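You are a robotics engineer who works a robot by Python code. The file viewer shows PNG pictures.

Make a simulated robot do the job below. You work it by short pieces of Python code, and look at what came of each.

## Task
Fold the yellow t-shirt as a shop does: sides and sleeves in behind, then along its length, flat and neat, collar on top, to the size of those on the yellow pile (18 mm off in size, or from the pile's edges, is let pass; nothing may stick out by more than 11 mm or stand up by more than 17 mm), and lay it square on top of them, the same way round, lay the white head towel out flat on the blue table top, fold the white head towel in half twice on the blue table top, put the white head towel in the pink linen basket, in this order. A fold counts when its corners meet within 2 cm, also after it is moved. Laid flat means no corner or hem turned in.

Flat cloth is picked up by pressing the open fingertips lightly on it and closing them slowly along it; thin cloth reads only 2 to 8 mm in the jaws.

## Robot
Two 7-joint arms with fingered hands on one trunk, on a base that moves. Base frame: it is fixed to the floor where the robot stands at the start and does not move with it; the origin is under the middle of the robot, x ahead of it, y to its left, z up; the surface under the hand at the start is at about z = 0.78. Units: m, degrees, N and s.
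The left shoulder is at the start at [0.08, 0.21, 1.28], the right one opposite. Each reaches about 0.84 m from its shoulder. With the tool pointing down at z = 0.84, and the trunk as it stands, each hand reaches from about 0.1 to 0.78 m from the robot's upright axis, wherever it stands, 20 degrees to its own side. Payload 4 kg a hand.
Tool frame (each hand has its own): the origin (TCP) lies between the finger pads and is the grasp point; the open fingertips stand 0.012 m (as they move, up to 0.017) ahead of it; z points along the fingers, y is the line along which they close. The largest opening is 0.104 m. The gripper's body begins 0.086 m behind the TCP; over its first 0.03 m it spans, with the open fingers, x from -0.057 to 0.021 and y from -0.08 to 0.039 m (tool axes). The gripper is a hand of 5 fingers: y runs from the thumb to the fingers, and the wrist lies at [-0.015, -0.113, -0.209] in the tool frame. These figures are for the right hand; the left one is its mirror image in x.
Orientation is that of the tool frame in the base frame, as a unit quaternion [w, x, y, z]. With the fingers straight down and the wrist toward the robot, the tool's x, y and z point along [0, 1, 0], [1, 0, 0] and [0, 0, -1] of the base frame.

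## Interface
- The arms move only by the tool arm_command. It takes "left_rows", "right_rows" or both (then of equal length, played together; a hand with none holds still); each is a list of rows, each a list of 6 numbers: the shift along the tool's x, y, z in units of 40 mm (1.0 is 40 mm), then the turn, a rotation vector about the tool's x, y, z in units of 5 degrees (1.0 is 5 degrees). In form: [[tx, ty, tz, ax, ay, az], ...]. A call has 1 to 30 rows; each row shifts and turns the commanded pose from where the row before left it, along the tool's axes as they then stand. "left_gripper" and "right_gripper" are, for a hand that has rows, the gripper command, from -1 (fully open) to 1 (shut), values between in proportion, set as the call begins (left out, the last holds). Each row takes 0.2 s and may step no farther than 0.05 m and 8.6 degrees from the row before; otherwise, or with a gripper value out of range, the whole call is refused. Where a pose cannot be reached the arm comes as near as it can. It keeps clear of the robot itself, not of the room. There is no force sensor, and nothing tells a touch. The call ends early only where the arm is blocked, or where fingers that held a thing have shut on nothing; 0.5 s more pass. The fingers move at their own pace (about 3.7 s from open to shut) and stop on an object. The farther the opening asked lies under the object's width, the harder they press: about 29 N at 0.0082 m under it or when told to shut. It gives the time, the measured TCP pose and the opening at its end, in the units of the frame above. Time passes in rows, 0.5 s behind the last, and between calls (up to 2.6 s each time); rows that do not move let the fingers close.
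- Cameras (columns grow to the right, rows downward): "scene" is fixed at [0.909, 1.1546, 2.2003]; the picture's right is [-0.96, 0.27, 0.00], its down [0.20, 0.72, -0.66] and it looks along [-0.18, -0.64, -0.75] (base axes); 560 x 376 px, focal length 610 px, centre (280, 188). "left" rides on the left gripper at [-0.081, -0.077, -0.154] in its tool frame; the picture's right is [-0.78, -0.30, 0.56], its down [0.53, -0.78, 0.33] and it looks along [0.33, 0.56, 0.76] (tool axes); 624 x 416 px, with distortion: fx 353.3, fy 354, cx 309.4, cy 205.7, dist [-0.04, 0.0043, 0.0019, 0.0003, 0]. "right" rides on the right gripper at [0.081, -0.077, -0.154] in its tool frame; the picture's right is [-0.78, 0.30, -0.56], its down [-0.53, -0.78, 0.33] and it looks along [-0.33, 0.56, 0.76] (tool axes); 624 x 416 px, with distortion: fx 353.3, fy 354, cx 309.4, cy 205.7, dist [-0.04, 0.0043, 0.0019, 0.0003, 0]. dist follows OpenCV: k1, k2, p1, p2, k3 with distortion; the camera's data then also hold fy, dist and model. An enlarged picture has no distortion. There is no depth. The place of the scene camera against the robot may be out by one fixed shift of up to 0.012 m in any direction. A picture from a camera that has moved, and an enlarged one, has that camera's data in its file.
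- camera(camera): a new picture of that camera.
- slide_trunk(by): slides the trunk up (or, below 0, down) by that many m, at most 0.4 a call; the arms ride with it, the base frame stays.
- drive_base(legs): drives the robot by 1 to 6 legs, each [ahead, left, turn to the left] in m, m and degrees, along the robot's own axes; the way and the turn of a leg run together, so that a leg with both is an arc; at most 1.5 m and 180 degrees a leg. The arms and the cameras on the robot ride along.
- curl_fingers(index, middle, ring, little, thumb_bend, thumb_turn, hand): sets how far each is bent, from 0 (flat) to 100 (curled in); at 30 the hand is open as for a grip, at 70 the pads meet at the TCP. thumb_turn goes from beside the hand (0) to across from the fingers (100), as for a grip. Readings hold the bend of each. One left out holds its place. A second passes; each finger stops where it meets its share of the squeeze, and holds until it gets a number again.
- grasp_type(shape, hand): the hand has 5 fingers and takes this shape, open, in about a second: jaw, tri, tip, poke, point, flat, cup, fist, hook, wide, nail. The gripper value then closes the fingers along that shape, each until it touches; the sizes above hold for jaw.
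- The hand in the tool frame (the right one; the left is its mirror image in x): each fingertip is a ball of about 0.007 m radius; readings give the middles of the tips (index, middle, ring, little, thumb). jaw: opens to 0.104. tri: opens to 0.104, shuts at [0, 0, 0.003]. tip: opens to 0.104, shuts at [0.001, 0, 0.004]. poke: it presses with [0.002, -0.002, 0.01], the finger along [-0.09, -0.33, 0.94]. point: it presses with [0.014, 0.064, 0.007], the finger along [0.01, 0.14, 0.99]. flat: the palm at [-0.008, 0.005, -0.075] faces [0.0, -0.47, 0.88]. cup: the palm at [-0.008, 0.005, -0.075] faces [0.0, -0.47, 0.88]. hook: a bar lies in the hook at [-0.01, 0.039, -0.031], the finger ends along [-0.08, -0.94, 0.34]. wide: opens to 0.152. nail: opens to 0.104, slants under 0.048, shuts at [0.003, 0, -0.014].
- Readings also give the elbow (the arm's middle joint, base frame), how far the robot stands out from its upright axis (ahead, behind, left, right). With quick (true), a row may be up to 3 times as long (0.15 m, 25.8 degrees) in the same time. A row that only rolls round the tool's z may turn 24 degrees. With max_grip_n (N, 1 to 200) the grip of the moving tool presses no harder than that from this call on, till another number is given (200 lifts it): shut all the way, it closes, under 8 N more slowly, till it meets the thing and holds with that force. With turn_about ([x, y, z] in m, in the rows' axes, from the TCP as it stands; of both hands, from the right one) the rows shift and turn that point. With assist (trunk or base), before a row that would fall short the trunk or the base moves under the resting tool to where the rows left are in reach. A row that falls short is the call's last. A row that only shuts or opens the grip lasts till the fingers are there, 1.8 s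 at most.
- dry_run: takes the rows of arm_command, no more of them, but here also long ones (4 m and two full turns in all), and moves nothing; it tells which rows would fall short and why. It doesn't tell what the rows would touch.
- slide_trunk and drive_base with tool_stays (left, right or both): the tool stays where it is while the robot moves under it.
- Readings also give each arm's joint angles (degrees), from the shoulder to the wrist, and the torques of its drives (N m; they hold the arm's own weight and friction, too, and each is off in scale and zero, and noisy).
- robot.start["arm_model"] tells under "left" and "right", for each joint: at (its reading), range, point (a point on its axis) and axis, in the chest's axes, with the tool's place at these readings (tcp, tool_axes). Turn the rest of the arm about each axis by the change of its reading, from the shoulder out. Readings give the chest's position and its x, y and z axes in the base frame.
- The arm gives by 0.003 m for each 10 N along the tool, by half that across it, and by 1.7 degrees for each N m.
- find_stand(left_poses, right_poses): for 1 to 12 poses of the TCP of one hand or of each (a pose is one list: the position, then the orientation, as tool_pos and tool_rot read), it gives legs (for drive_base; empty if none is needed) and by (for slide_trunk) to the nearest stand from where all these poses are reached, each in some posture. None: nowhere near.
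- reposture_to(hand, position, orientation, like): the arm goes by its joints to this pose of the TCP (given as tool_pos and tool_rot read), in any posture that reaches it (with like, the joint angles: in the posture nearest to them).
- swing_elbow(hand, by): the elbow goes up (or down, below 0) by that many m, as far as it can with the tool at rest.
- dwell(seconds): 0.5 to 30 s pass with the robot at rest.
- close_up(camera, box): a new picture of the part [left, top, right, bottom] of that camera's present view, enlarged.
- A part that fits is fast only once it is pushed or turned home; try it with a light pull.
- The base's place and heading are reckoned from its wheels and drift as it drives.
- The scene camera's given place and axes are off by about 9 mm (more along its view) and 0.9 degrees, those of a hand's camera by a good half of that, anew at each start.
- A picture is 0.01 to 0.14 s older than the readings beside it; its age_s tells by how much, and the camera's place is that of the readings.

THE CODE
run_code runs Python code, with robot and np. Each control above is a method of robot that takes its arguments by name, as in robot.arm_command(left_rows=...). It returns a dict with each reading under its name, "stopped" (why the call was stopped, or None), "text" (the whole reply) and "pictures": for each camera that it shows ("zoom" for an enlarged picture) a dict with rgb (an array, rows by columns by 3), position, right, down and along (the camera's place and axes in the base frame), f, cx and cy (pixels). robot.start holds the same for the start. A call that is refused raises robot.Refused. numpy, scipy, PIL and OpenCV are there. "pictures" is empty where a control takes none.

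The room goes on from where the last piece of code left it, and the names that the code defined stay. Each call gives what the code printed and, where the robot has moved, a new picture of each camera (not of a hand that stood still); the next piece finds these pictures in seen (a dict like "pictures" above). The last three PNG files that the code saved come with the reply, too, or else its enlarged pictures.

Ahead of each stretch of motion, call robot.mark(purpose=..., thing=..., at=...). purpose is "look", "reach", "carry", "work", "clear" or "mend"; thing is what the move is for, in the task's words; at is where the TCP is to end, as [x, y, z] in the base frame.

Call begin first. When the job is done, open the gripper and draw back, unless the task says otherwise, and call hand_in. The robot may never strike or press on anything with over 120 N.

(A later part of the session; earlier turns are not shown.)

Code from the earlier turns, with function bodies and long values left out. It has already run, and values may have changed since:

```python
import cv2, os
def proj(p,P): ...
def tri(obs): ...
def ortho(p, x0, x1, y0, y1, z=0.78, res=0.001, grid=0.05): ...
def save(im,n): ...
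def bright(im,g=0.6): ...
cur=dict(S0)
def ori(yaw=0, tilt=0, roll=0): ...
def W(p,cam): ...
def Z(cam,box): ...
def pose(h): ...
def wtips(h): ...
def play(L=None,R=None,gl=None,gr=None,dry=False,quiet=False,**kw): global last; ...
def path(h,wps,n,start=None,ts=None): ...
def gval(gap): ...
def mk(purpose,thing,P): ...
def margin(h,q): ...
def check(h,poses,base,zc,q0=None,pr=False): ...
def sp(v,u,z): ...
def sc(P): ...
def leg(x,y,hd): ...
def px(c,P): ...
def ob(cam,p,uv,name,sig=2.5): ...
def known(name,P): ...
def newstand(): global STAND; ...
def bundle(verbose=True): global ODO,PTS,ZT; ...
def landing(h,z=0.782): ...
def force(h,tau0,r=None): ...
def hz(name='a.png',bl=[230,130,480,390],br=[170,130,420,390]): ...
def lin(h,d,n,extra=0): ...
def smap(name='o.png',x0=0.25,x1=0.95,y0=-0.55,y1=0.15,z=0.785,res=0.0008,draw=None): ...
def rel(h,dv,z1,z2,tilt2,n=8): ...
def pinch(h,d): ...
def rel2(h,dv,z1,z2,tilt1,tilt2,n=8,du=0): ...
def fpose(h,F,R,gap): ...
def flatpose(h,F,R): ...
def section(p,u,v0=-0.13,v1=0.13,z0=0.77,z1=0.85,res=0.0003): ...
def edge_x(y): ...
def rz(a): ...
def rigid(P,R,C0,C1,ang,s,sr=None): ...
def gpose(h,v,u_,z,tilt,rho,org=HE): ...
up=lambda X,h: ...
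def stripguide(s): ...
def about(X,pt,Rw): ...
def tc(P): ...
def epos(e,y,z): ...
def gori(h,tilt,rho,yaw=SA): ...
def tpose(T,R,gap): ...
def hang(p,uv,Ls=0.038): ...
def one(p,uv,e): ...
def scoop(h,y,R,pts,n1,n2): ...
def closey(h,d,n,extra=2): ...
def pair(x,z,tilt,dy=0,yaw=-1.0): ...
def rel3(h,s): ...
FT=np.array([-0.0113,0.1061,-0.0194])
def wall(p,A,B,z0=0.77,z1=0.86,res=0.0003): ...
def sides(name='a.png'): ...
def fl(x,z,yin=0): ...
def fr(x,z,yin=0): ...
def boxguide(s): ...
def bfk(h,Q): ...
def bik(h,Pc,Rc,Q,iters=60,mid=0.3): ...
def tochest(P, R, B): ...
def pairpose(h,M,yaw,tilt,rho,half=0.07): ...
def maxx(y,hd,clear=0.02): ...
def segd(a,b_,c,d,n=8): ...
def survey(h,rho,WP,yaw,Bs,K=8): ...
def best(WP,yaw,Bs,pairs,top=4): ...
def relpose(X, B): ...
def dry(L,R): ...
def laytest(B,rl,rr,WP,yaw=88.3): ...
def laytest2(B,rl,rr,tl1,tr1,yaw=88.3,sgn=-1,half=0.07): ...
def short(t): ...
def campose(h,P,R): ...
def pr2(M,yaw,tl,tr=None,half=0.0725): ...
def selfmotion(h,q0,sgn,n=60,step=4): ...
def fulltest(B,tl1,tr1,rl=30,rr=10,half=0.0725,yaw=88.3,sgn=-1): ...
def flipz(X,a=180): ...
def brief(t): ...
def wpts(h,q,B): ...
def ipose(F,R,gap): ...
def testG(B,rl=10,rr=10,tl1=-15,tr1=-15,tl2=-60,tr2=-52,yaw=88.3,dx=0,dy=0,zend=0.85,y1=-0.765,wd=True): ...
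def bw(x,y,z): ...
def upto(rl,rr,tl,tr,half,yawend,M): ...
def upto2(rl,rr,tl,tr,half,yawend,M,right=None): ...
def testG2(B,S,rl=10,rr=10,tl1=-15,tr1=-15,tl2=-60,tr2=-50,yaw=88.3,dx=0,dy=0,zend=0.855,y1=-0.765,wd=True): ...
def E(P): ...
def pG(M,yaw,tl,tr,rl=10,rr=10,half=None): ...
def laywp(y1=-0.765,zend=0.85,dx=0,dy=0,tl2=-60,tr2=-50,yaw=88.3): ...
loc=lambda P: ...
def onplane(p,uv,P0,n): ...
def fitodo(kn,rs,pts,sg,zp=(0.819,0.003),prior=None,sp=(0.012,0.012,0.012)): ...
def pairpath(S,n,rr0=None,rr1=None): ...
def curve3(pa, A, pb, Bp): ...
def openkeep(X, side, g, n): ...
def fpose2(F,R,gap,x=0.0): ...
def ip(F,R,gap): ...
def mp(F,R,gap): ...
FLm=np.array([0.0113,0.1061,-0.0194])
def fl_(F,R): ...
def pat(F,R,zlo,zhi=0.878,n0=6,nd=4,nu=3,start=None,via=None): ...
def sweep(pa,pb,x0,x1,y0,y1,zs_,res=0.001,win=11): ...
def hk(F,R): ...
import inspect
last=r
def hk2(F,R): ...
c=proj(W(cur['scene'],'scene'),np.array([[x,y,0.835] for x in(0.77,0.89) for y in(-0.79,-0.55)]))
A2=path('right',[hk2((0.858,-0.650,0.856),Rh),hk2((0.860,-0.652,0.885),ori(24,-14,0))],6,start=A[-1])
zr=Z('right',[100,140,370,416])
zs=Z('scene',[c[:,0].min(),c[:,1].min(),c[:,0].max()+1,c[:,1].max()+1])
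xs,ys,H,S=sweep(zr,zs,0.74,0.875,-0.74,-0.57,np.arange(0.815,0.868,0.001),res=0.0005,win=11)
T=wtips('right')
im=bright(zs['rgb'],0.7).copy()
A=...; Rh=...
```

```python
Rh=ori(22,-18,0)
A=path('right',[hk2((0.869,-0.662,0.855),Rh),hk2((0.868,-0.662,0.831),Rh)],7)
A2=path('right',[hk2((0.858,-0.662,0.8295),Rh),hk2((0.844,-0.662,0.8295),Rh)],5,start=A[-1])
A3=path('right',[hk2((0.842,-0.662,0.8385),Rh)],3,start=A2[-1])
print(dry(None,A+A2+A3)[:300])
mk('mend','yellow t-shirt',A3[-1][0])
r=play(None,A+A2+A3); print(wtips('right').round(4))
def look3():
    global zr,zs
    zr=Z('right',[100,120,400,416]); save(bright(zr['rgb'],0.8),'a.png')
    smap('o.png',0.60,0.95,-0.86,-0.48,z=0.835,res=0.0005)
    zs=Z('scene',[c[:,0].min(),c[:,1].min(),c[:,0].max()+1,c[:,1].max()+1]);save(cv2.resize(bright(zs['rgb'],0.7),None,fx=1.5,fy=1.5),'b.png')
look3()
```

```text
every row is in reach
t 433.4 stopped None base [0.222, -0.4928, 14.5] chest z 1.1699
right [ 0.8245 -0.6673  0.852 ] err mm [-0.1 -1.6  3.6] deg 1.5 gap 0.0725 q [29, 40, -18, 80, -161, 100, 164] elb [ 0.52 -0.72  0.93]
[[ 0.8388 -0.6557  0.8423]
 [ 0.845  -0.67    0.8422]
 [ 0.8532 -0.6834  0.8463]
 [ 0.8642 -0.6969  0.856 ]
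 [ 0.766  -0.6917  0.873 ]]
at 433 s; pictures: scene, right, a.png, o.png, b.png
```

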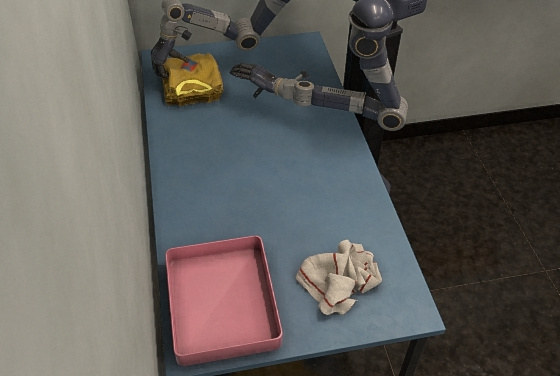

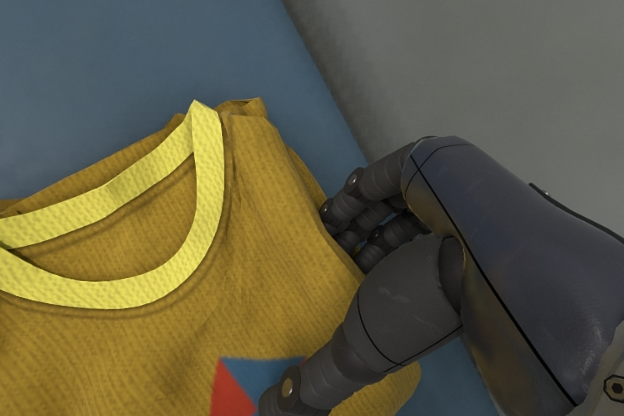

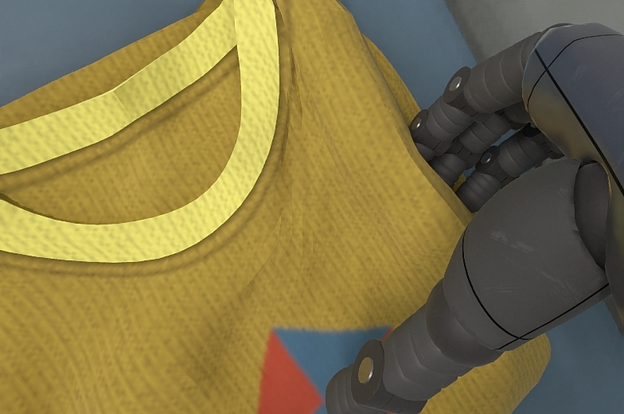

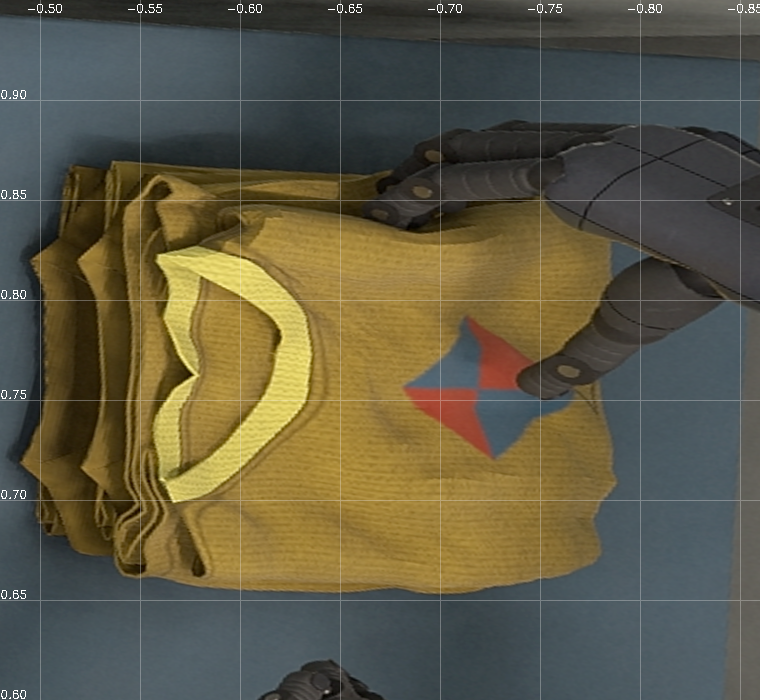

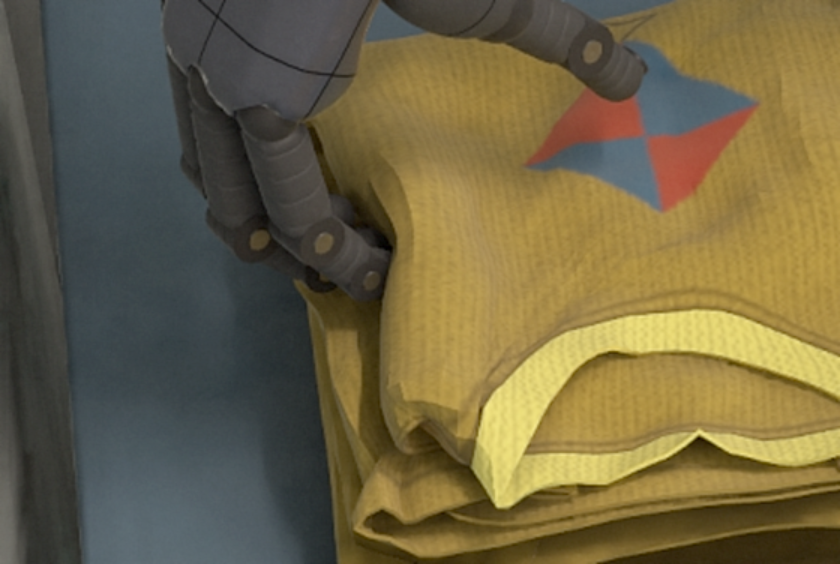

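```python
r=robot.curl_fingers(thumb_bend=88,hand='right'); last=r; print(r['right_bend'],r['right_fingertips'],r['right_finger_gap'])
r=robot.dwell(seconds=1.5); last=r; print(r['right_bend'],r['right_fingertips'],r['right_finger_gap']); print(wtips('right').round(4))
look3()
```

```text
[60.0, 60.0, 60.0, 60.0, 60.0, 100.0] [[0.005, 0.0199, 0.0038], [-0.0106, 0.0199, 0.0038], [-0.0262, 0.0207, -0.0008], [-0.0429, 0.0221, -0.0115], [-0.0022, -0.0246, 0.0034]] 0.0308
[57.0, 59.0, 60.0, 60.0, 80.0, 100.0] [[0.0058, 0.0246, 0.0038], [-0.0106, 0.0214, 0.0039], [-0.0262, 0.0207, -0.0008], [-0.0429, 0.0221, -0.0115], [0.0036, 0.0126, -0.0066]] 0.0023
[[ 0.8427 -0.6533  0.8408]
 [ 0.8464 -0.6696  0.8417]
 [ 0.8533 -0.6836  0.8463]
 [ 0.8643 -0.6971  0.856 ]
 [ 0.8361 -0.6586  0.8544]]
at 436 s; pictures: scene, right, a.png, o.png, b.png
```

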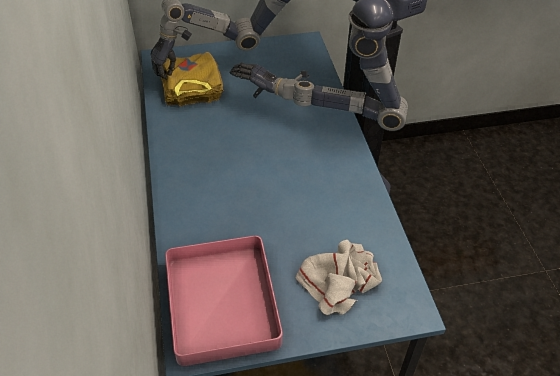

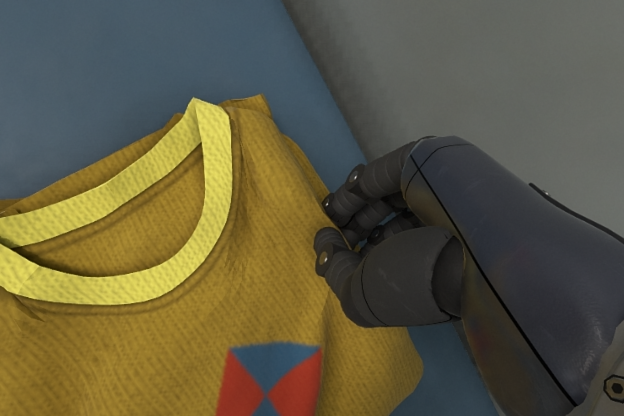

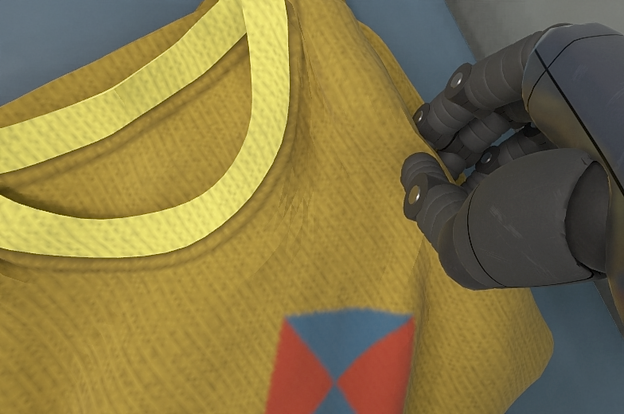

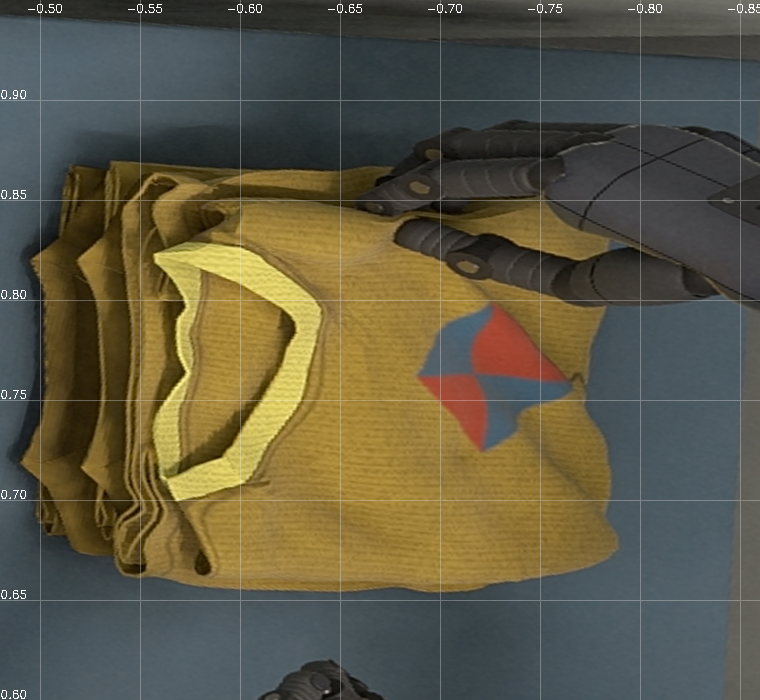

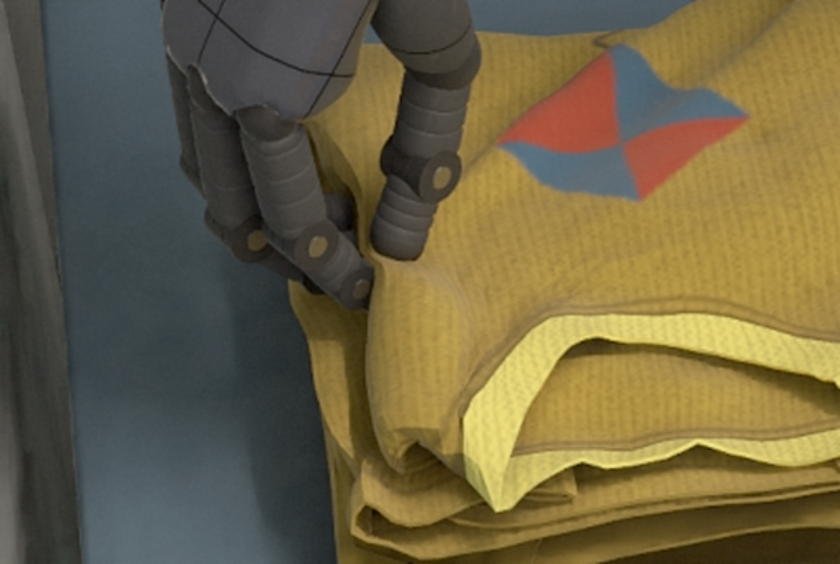

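```python
P,R=pose('right')
A=path('right',[(P+[0.005,0,0.004],R),(P+[0.016,0,0.005],R)],5)
mk('mend','yellow t-shirt',A[-1][0])
r=play(None,A); print(wtips('right').round(4)); look3()
zl=Z('left',[260,130,520,350]); save(bright(zl['rgb'],0.7),'a.png')
```

```text
t 437.8 stopped None base [0.222, -0.4928, 14.5] chest z 1.1699
right [ 0.8404 -0.6676  0.8569] err mm [-0.2 -1.8  3.5] deg 1.5 gap 0.0031 q [28, 43, -17, 76, -161, 99, 164] elb [ 0.54 -0.72  0.94]
[[ 0.86   -0.6519  0.8443]
 [ 0.8628 -0.6699  0.8463]
 [ 0.8691 -0.6837  0.8512]
 [ 0.8801 -0.6972  0.8609]
 [ 0.8559 -0.6547  0.8611]]
at 439 s; pictures: scene, right, o.png, b.png, a.png
```

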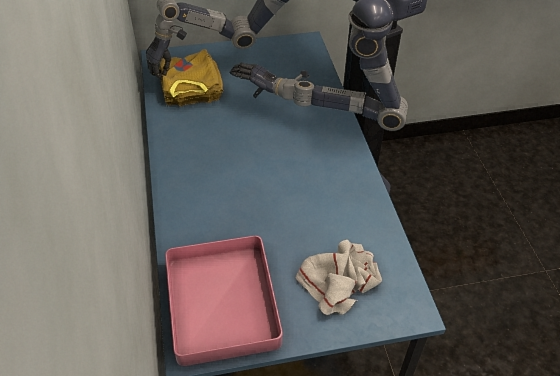

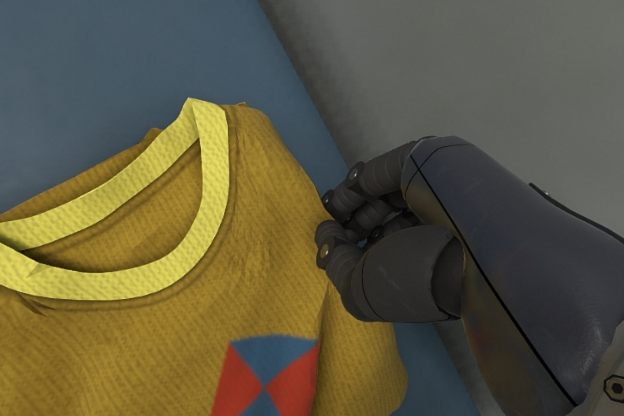

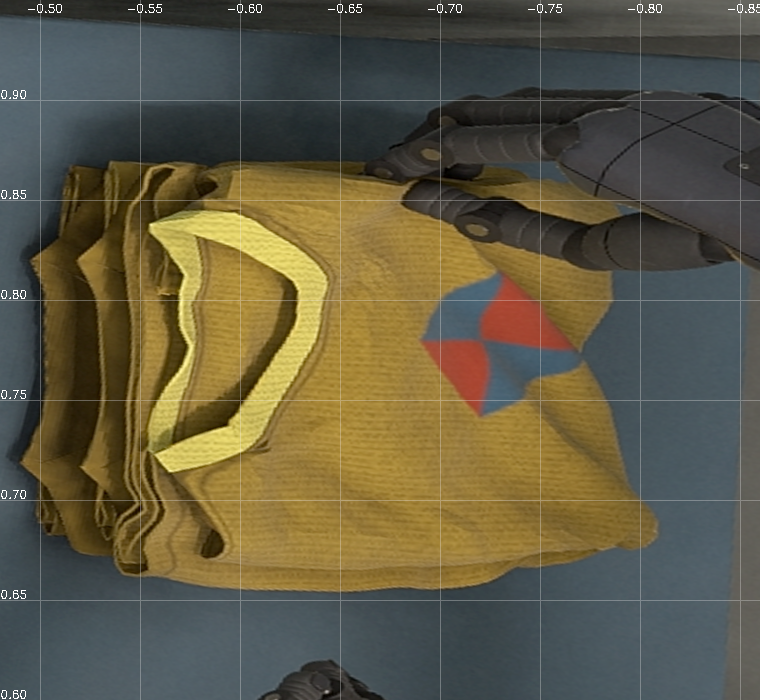

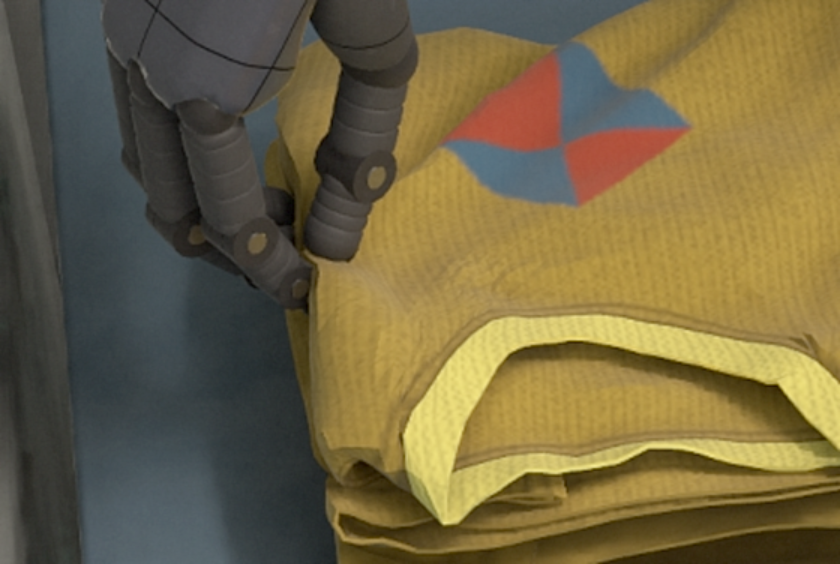

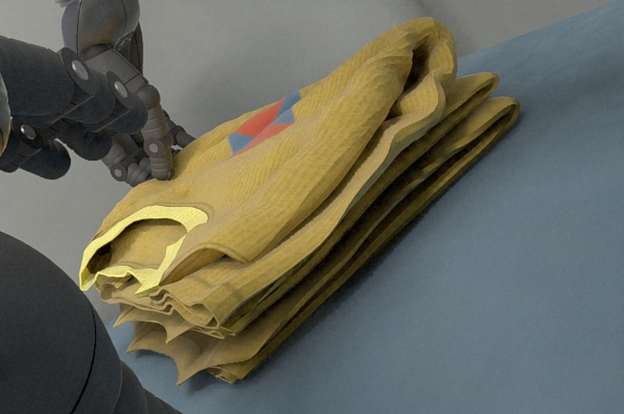

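```python
r=robot.curl_fingers(thumb_bend=64,hand='right'); last=r; print(r['right_bend'],r['right_fingertips'],r['right_finger_gap'])
P,R=pose('right')
A=path('right',[(P+[0.009,0,0.001],R),(P+[0.016,0,0.010],R),(P+[0.012,0,0.045],ori(26,-15,0))],8)
mk('clear','yellow t-shirt',A[-1][0])
r=play(None,A); print(wtips('right').round(4)); look3()
zl=Z('left',[260,130,520,350]); save(bright(zl['rgb'],0.7),'a.png')
```

```text
[60.0, 60.0, 60.0, 60.0, 64.0, 100.0] [[0.0061, 0.0192, 0.0041], [-0.0113, 0.0211, 0.0041], [-0.0262, 0.0207, -0.0008], [-0.0429, 0.0221, -0.0115], [-0.0001, -0.0156, 0.0022]] 0.0211
t 442.2 stopped None base [0.222, -0.4928, 14.5] chest z 1.1699
right [ 0.8525 -0.6669  0.9021] err mm [-0.1 -1.1  3.7] deg 1.5 gap 0.0216 q [29, 48, -16, 77, -157, 102, 161] elb [ 0.56 -0.73  0.96]
[[ 0.8653 -0.6535  0.8932]
 [ 0.8749 -0.6681  0.8927]
 [ 0.8825 -0.6809  0.8976]
 [ 0.8939 -0.6938  0.9077]
 [ 0.838  -0.6744  0.9033]]
at 442 s; pictures: scene, right, o.png, b.png, a.png
```

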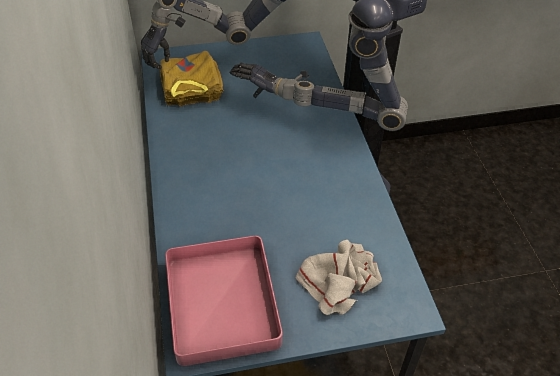

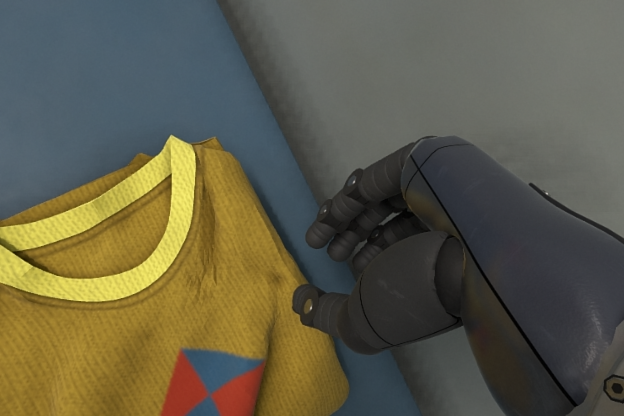

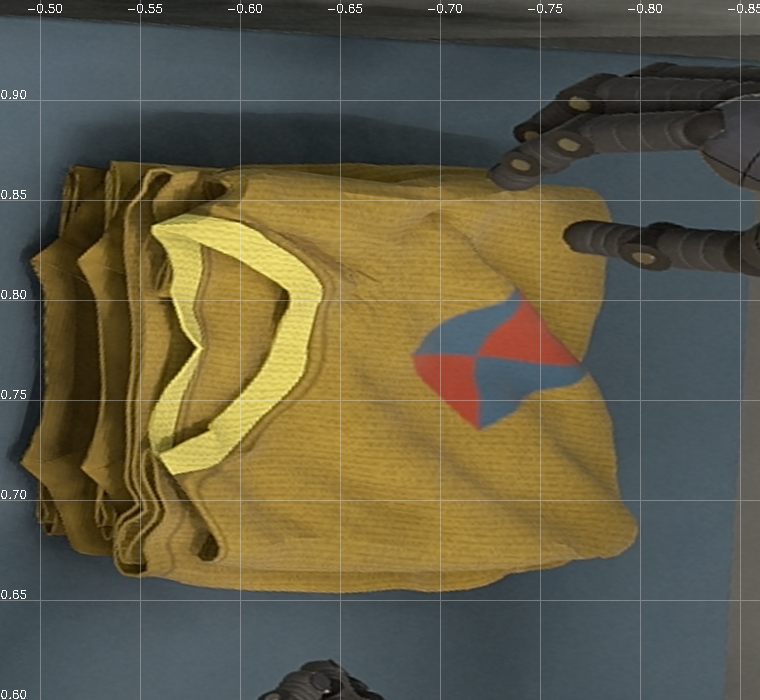

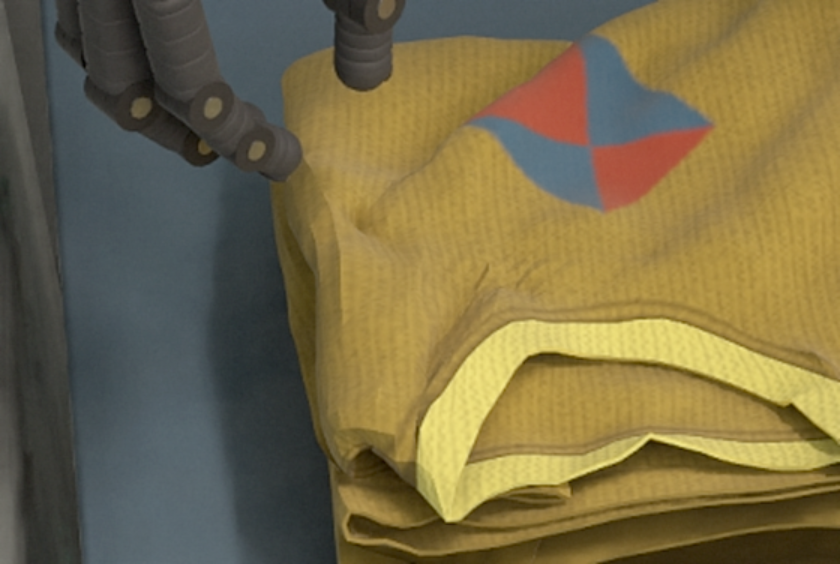

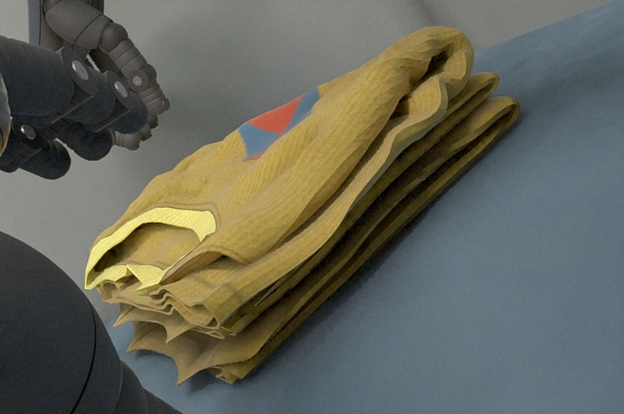

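```python
zl=Z('left',[330,130,500,300]); save(bright(zl['rgb'],0.7),'a.png')
c2=proj(W(cur['scene'],'scene'),np.array([[x,y,0.835] for x in(0.64,0.88) for y in(-0.82,-0.53)]))
zs=Z('scene',[c2[:,0].min(),c2[:,1].min(),c2[:,0].max()+1,c2[:,1].max()+1]);save(cv2.resize(bright(zs['rgb'],0.7),None,fx=2,fy=2),'b.png')
print(zl['position'])
```

```text
[ 0.40507451 -0.47764913  0.90802562]
at 442 s; pictures: a.png, b.png
```

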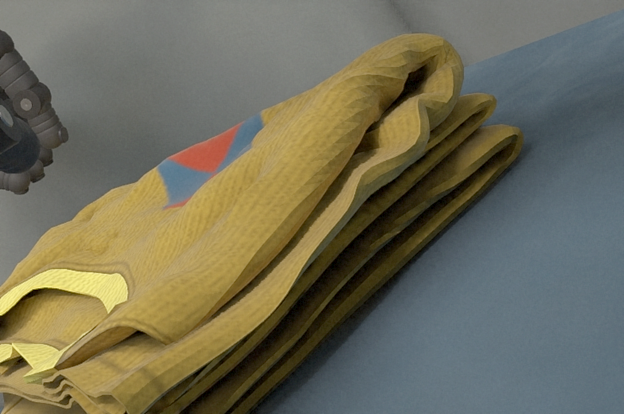

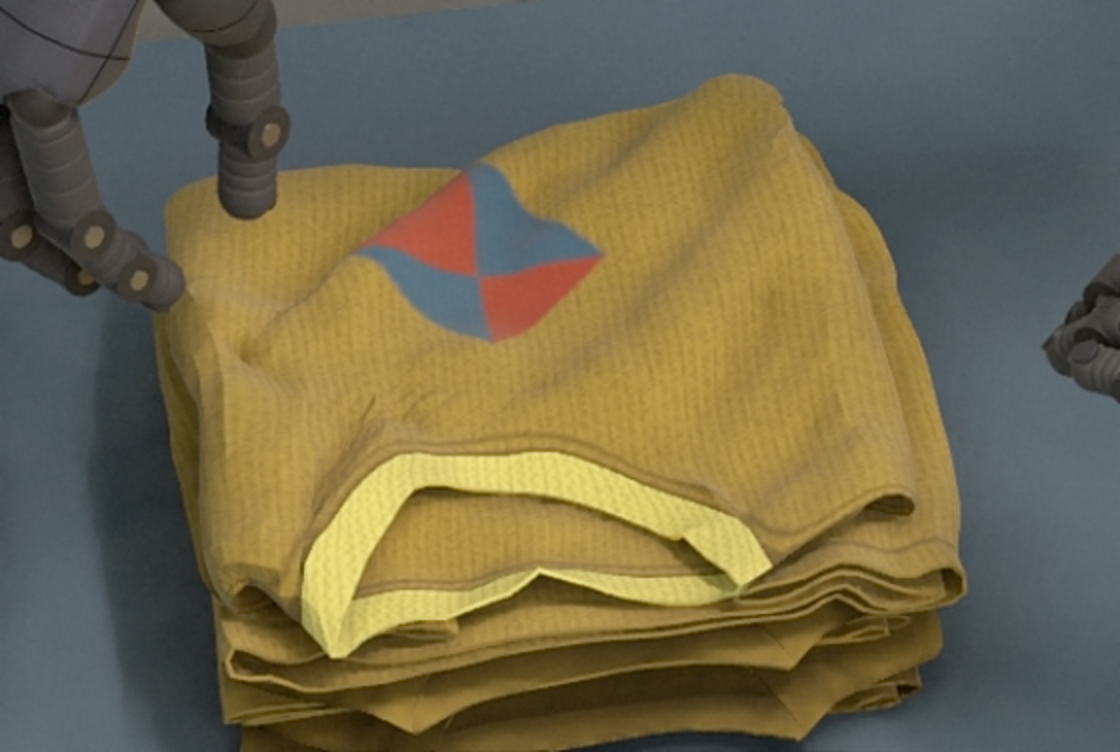

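```python
for a,b in [((420,33),(740,74)),((263,112),(600,255)),((238,125),(477,275)),((168,207),(492,341)),((168,160),(355,252))]:
    print(tri([(zl,a),(zs,(b[0]/2,b[1]/2))]))
print(FLm,FT)
import sys
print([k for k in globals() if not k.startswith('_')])
for k in ['Rf','RF','Rp','Rl','RL']:
    if k in globals():
        try: print(k,globals()[k].as_matrix().round(2))
        except Exception as e: pass
```

```text
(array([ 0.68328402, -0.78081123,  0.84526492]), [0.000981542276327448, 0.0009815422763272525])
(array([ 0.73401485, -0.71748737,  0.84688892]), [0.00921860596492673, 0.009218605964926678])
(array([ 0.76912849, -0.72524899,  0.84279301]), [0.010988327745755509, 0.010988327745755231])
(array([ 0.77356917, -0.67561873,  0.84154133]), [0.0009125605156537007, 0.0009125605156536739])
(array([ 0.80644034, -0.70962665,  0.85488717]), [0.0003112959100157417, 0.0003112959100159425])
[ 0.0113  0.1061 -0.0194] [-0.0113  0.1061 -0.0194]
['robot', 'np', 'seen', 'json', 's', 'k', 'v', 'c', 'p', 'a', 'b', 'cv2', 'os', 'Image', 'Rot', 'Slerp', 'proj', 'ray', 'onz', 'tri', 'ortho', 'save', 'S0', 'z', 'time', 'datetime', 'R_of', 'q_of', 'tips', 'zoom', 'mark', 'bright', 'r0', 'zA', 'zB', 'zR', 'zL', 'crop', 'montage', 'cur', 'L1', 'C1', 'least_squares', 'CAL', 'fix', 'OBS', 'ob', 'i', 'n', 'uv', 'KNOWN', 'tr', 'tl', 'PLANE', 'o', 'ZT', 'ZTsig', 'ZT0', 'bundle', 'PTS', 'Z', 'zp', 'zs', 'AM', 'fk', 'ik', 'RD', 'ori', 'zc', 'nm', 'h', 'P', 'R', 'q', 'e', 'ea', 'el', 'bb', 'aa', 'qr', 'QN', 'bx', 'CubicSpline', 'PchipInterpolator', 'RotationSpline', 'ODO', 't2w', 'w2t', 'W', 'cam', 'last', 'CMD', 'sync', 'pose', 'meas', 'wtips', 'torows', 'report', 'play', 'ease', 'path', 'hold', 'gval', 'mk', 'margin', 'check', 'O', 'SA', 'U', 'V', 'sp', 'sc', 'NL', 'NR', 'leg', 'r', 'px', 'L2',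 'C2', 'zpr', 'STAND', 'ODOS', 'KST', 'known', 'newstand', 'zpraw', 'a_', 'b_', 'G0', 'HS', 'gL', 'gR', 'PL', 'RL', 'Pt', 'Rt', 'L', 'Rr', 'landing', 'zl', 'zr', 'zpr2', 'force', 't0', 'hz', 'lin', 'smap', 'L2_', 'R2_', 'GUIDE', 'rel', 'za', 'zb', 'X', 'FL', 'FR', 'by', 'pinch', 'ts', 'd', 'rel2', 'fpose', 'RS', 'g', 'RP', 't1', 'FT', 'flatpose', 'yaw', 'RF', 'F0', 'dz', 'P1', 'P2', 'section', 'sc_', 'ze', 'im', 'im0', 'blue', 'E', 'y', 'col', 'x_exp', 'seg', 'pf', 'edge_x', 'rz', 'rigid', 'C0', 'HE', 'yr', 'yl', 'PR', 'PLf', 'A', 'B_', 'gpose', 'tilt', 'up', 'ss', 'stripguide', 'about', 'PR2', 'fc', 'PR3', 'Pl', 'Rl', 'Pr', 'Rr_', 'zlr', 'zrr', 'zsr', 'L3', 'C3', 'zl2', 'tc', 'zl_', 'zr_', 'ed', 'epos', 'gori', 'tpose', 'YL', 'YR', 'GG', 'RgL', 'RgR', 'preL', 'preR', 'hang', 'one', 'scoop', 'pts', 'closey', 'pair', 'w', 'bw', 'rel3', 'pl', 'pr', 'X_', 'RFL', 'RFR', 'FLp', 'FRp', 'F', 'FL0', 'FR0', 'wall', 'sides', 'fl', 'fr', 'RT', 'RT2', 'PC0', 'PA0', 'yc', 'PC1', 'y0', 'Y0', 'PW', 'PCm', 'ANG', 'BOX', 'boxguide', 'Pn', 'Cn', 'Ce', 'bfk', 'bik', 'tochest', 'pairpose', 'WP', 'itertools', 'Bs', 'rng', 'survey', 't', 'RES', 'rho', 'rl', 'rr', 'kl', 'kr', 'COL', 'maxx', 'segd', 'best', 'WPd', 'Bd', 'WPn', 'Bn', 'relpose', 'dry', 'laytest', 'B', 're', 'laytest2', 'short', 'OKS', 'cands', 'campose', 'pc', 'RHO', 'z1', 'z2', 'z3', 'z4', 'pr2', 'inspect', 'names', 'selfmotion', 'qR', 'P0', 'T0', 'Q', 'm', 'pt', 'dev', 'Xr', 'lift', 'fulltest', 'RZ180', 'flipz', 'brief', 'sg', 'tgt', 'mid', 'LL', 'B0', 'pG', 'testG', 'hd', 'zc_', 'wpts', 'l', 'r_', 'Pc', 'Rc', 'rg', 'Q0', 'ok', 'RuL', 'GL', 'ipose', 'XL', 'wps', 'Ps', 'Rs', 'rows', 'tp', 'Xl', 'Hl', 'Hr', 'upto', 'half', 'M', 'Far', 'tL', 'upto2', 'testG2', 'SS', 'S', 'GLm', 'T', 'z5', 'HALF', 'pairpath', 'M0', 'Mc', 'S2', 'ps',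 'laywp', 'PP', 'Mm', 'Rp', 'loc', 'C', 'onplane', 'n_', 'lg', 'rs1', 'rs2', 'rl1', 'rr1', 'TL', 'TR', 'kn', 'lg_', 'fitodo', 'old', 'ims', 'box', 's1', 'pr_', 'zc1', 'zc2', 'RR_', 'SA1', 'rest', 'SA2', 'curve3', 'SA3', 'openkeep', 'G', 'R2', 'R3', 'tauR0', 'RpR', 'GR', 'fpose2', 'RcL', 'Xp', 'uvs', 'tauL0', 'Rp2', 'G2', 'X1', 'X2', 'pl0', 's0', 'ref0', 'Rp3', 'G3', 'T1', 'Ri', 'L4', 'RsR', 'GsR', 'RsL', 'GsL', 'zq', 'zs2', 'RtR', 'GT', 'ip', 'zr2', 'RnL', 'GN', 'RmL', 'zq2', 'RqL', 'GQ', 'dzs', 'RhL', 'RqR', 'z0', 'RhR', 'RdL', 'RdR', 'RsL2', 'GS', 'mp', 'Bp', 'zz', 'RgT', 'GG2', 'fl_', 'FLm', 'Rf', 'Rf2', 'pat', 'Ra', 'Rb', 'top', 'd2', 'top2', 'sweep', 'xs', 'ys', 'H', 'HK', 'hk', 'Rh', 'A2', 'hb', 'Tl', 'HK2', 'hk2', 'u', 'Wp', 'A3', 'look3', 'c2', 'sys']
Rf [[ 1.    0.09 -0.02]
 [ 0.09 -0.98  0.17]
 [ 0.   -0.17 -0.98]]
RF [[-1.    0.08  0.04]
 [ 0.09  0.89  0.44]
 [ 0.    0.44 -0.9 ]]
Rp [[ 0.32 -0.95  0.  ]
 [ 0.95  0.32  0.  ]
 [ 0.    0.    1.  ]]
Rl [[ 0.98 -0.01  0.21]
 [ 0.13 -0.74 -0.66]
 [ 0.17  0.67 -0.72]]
at 442 s; pictures: none, as the robot has not moved
```

```python
def yt(R):
    y=R.apply([0,1,0]); yaw=np.degrees(np.arctan2(y[1],y[0])); tilt=np.degrees(np.arcsin(y[2])); d=(ori(yaw,tilt,0).inv()*R).as_rotvec(degrees=True); return round(yaw,1),round(tilt,1),d.round(1)
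for k in ['Rf','Rf2','Ra','Rb','RF','RFL']: print(k,yt(globals()[k]))
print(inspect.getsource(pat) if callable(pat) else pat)
zr=Z('right',[0,120,400,416])
zs1=Z('scene',[c[:,0].min(),c[:,1].min(),c[:,0].max()+1,c[:,1].max()+1])
zr1=Z('right',[130,140,370,400])
xs,ys,H,S=sweep(zr1,zs1,0.76,0.88,-0.74,-0.57,np.arange(0.815,0.875,0.001),res=0.0005,win=11)
print('      ',ys[20::30].round(3))
for i in range(10,len(xs),10): print(xs[i].round(3),' '.join('%4d'%round(h*1000) if s>0.55 else '   .' for h,s in zip(H[i,20::30],S[i,20::30])))
save(bright(zr1['rgb'],0.8),'a.png')
```

```text
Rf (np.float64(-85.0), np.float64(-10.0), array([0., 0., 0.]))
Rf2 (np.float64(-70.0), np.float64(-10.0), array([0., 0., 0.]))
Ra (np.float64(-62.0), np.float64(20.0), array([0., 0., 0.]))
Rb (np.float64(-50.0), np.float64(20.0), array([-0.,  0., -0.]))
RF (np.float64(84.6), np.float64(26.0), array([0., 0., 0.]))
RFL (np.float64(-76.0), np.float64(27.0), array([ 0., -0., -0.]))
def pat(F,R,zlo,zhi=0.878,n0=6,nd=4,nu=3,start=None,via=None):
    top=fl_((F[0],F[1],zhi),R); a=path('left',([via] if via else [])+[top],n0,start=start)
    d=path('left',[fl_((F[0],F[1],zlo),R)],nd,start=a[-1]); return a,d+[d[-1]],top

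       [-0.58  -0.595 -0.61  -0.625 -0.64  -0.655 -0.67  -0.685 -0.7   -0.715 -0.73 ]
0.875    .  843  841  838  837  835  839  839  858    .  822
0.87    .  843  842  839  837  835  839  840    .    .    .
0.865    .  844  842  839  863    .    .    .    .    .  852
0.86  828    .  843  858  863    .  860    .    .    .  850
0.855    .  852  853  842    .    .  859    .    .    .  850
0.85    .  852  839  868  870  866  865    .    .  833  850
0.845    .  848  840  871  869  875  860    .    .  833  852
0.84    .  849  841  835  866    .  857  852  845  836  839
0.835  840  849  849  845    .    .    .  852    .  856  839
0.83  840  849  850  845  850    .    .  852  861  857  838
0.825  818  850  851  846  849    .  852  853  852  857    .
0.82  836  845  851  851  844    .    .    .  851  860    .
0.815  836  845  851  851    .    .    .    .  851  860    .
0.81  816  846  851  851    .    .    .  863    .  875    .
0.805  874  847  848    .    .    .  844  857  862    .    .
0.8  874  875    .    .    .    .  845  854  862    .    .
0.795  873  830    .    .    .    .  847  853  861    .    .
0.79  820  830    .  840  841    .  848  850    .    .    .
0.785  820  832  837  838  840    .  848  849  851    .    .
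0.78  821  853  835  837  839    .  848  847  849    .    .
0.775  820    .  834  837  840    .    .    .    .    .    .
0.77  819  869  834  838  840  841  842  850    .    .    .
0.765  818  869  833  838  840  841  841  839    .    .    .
at 442 s; pictures: a.png
```

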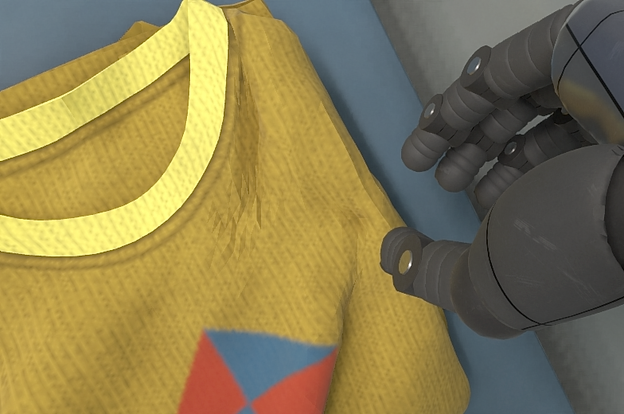

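```python
Ra=ori(-50,23,0); Rb=ori(-58,23,0); Rc_=ori(-66,23,0)
Rup=path('right',[(np.array([0.835,-0.665,0.97]),ori(48,-22,0)),(np.array([0.825,-0.68,1.06]),ori(85,-32,0))],12)
print(dry(None,Rup)[:200])
a1,d1,t1_=pat((0.868,-0.712),Ra,0.833,zhi=0.882,n0=12,via=fl_((0.74,-0.62,0.905),ori(-46,32,0)))
u1=path('left',[t1_,fl_((0.815,-0.775,0.882),Rb)],7,start=d1[-1]); d2_=path('left',[fl_((0.815,-0.775,0.832),Rb)],4,start=u1[-1]); d2_+=[d2_[-1]]
u2=path('left',[fl_((0.815,-0.775,0.878),Rb),fl_((0.715,-0.815,0.878),Rc_)],8,start=d2_[-1]); d3=path('left',[fl_((0.715,-0.815,0.829),Rc_)],4,start=u2[-1]); d3+=[d3[-1]]
seq=a1+d1+u1+d2_+u2+d3
print(len(seq)); print(dry(seq[::2]+[seq[-1]],None)[:400])
```

```text
every row is in reach
42
every row is in reach
at 442 s; pictures: scene
```

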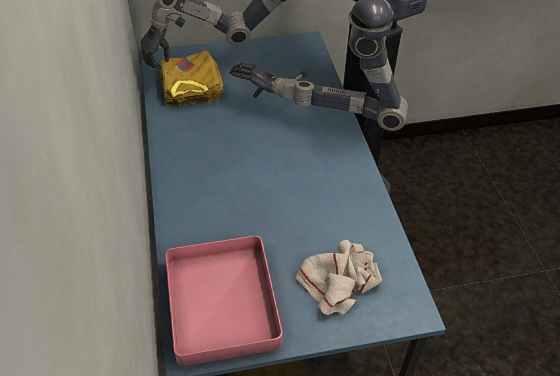

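```python
mk('mend','yellow t-shirt',d1[-1][0])
r=robot.grasp_type(shape='flat',hand='left'); last=r
Lq=[pose('left')]*2+a1
r=play(Lq,Rup); print(r['left_bend'],wtips('left').round(3)); tauL0=r['left_joint torques']
r=play(d1,None); print(wtips('left').round(3), force('left',tauL0).round(1))
smap('o.png',0.60,0.95,-0.86,-0.48,z=0.835,res=0.0005);
```

```text
t 446.4 stopped None base [0.222, -0.4928, 14.5] chest z 1.1704
left [ 0.8016 -0.6509  0.8227] err mm [ 0.2 -0.7  0. ] deg 0.2 gap 0.0 q [-38, 44, -11, 50, 35, -37, -32] elb [ 0.42 -0.34  0.94]
right [ 0.8252 -0.6828  1.0642] err mm [ 0.2 -2.8  4.2] deg 1.3 gap 0.0216 q [41, 89, -57, 63, -103, 116, 128] elb [ 0.62 -0.82  1.16]
[0.0, 0.0, 0.0, 3.0, 70.0, 0.0] [[ 0.843 -0.72   0.883]
 [ 0.867 -0.713  0.882]
 [ 0.878 -0.692  0.884]
 [ 0.878 -0.658  0.881]
 [ 0.792 -0.702  0.888]]
t 447.8 stopped None base [0.222, -0.4928, 14.5] chest z 1.1704
left [ 0.8014 -0.6501  0.7741] err mm [-0.   0.1  0.4] deg 0.2 gap 0.0 q [-38, 43, -11, 41, 43, -30, -42] elb [ 0.42 -0.34  0.94]
[[ 0.843 -0.719  0.835]
 [ 0.867 -0.712  0.834]
 [ 0.878 -0.691  0.835]
 [ 0.878 -0.658  0.833]
 [ 0.792 -0.701  0.839]] [ 3.5 -4.3 -2.4]
at 448 s; pictures: scene, right, left, o.png
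```

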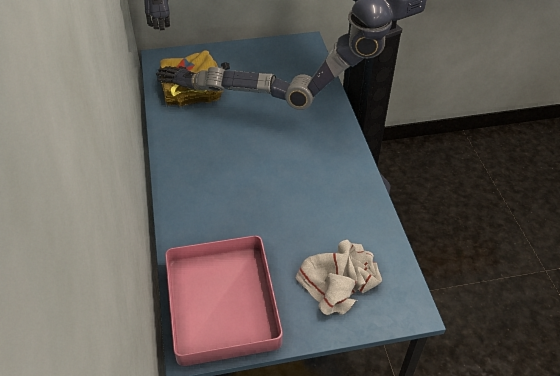

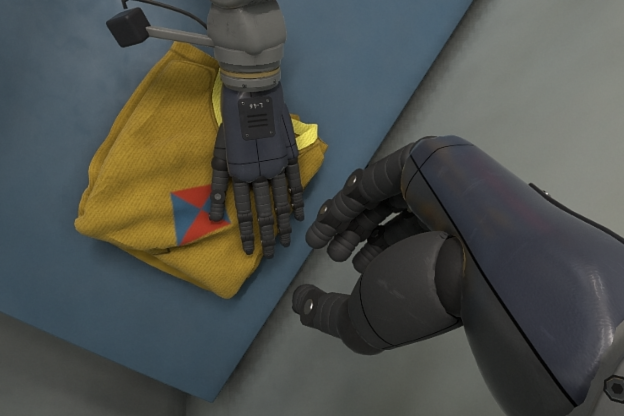

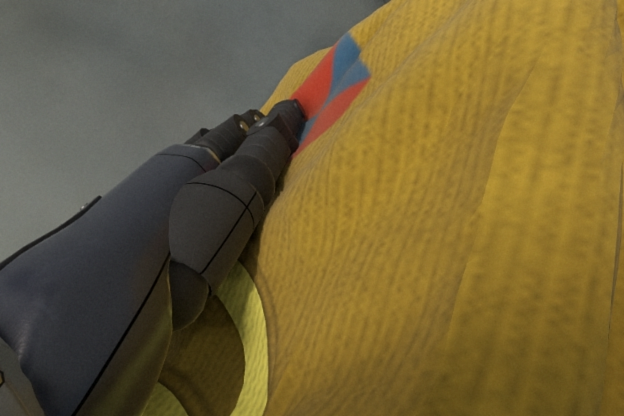

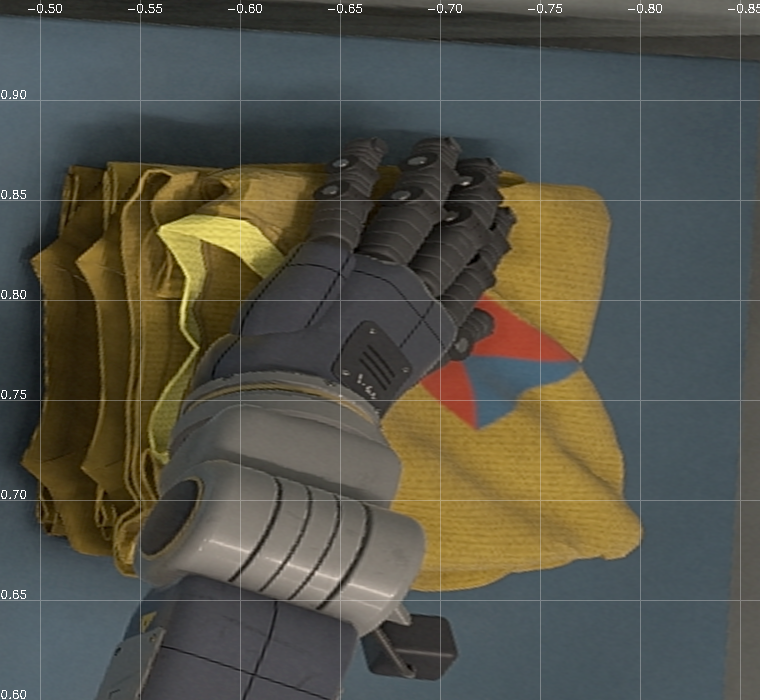

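```python
Rb=ori(-62,23,0); Rc_=ori(-68,23,0)
u1=path('left',[t1_,fl_((0.80,-0.790,0.882),Rb)],8); d2_=path('left',[fl_((0.80,-0.791,0.848),Rb),fl_((0.799,-0.795,0.830),Rb)],5,start=u1[-1]); d2_+=[d2_[-1]]
u2=path('left',[fl_((0.799,-0.795,0.876),Rb),fl_((0.712,-0.815,0.876),Rc_)],8,start=d2_[-1]); d3=path('left',[fl_((0.711,-0.815,0.848),Rc_),fl_((0.708,-0.816,0.826),Rc_)],5,start=u2[-1]); d3+=[d3[-1]]
u3=path('left',[fl_((0.708,-0.816,0.875),Rc_),fl_((0.60,-0.66,0.93),ori(-50,35,0))],10,start=d3[-1])
seq=u1+d2_+u2+d3+u3
print(brief(dry(seq[::2]+[seq[-1]],None)))
mk('mend','yellow t-shirt',d3[-1][0])
r=play(u1+d2_+u2+d3,None); print(wtips('left').round(3), force('left',tauL0).round(1))
mk('clear','yellow t-shirt',u3[-1][0])
r=play(u3,None)
smap('o.png',0.60,0.95,-0.86,-0.48,z=0.835,res=0.0005)
zr=Z('right',[50,20,350,320]); save(bright(ortho(zr,0.62,0.92,-0.83,-0.51,z=0.835,res=0.0004,grid=0.02),0.8),'b.png')
zs=Z('scene',[c2[:,0].min(),c2[:,1].min(),c2[:,0].max()+1,c2[:,1].max()+1]);save(cv2.resize(bright(zs['rgb'],0.7),None,fx=2,fy=2),'a.png')
```

```text
OK
t 453.9 stopped None base [0.222, -0.4928, 14.5] chest z 1.1704
left [ 0.6642 -0.7367  0.7672] err mm [0.4 0.  0.5] deg 0.3 gap 0.0 q [-46, 35, -17, 54, 46, -35, -44] elb [ 0.38 -0.34  0.91]
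[[ 0.682 -0.815  0.827]
 [ 0.707 -0.816  0.827]
 [ 0.724 -0.799  0.828]
 [ 0.736 -0.768  0.83 ]
 [ 0.64  -0.782  0.832]] [ 2.8 -7.5 -1.3]
t 456.6 stopped None base [0.222, -0.4928, 14.5] chest z 1.1704
left [ 0.5431 -0.609   0.8531] err mm [ 0.5  0.2 -0.2] deg 0.2 gap 0.0 q [-46, -8, -13, 110, 9, -30, -12] elb [ 0.2  -0.23  0.88]
at 457 s; pictures: scene, left, o.png, b.png, a.png
```

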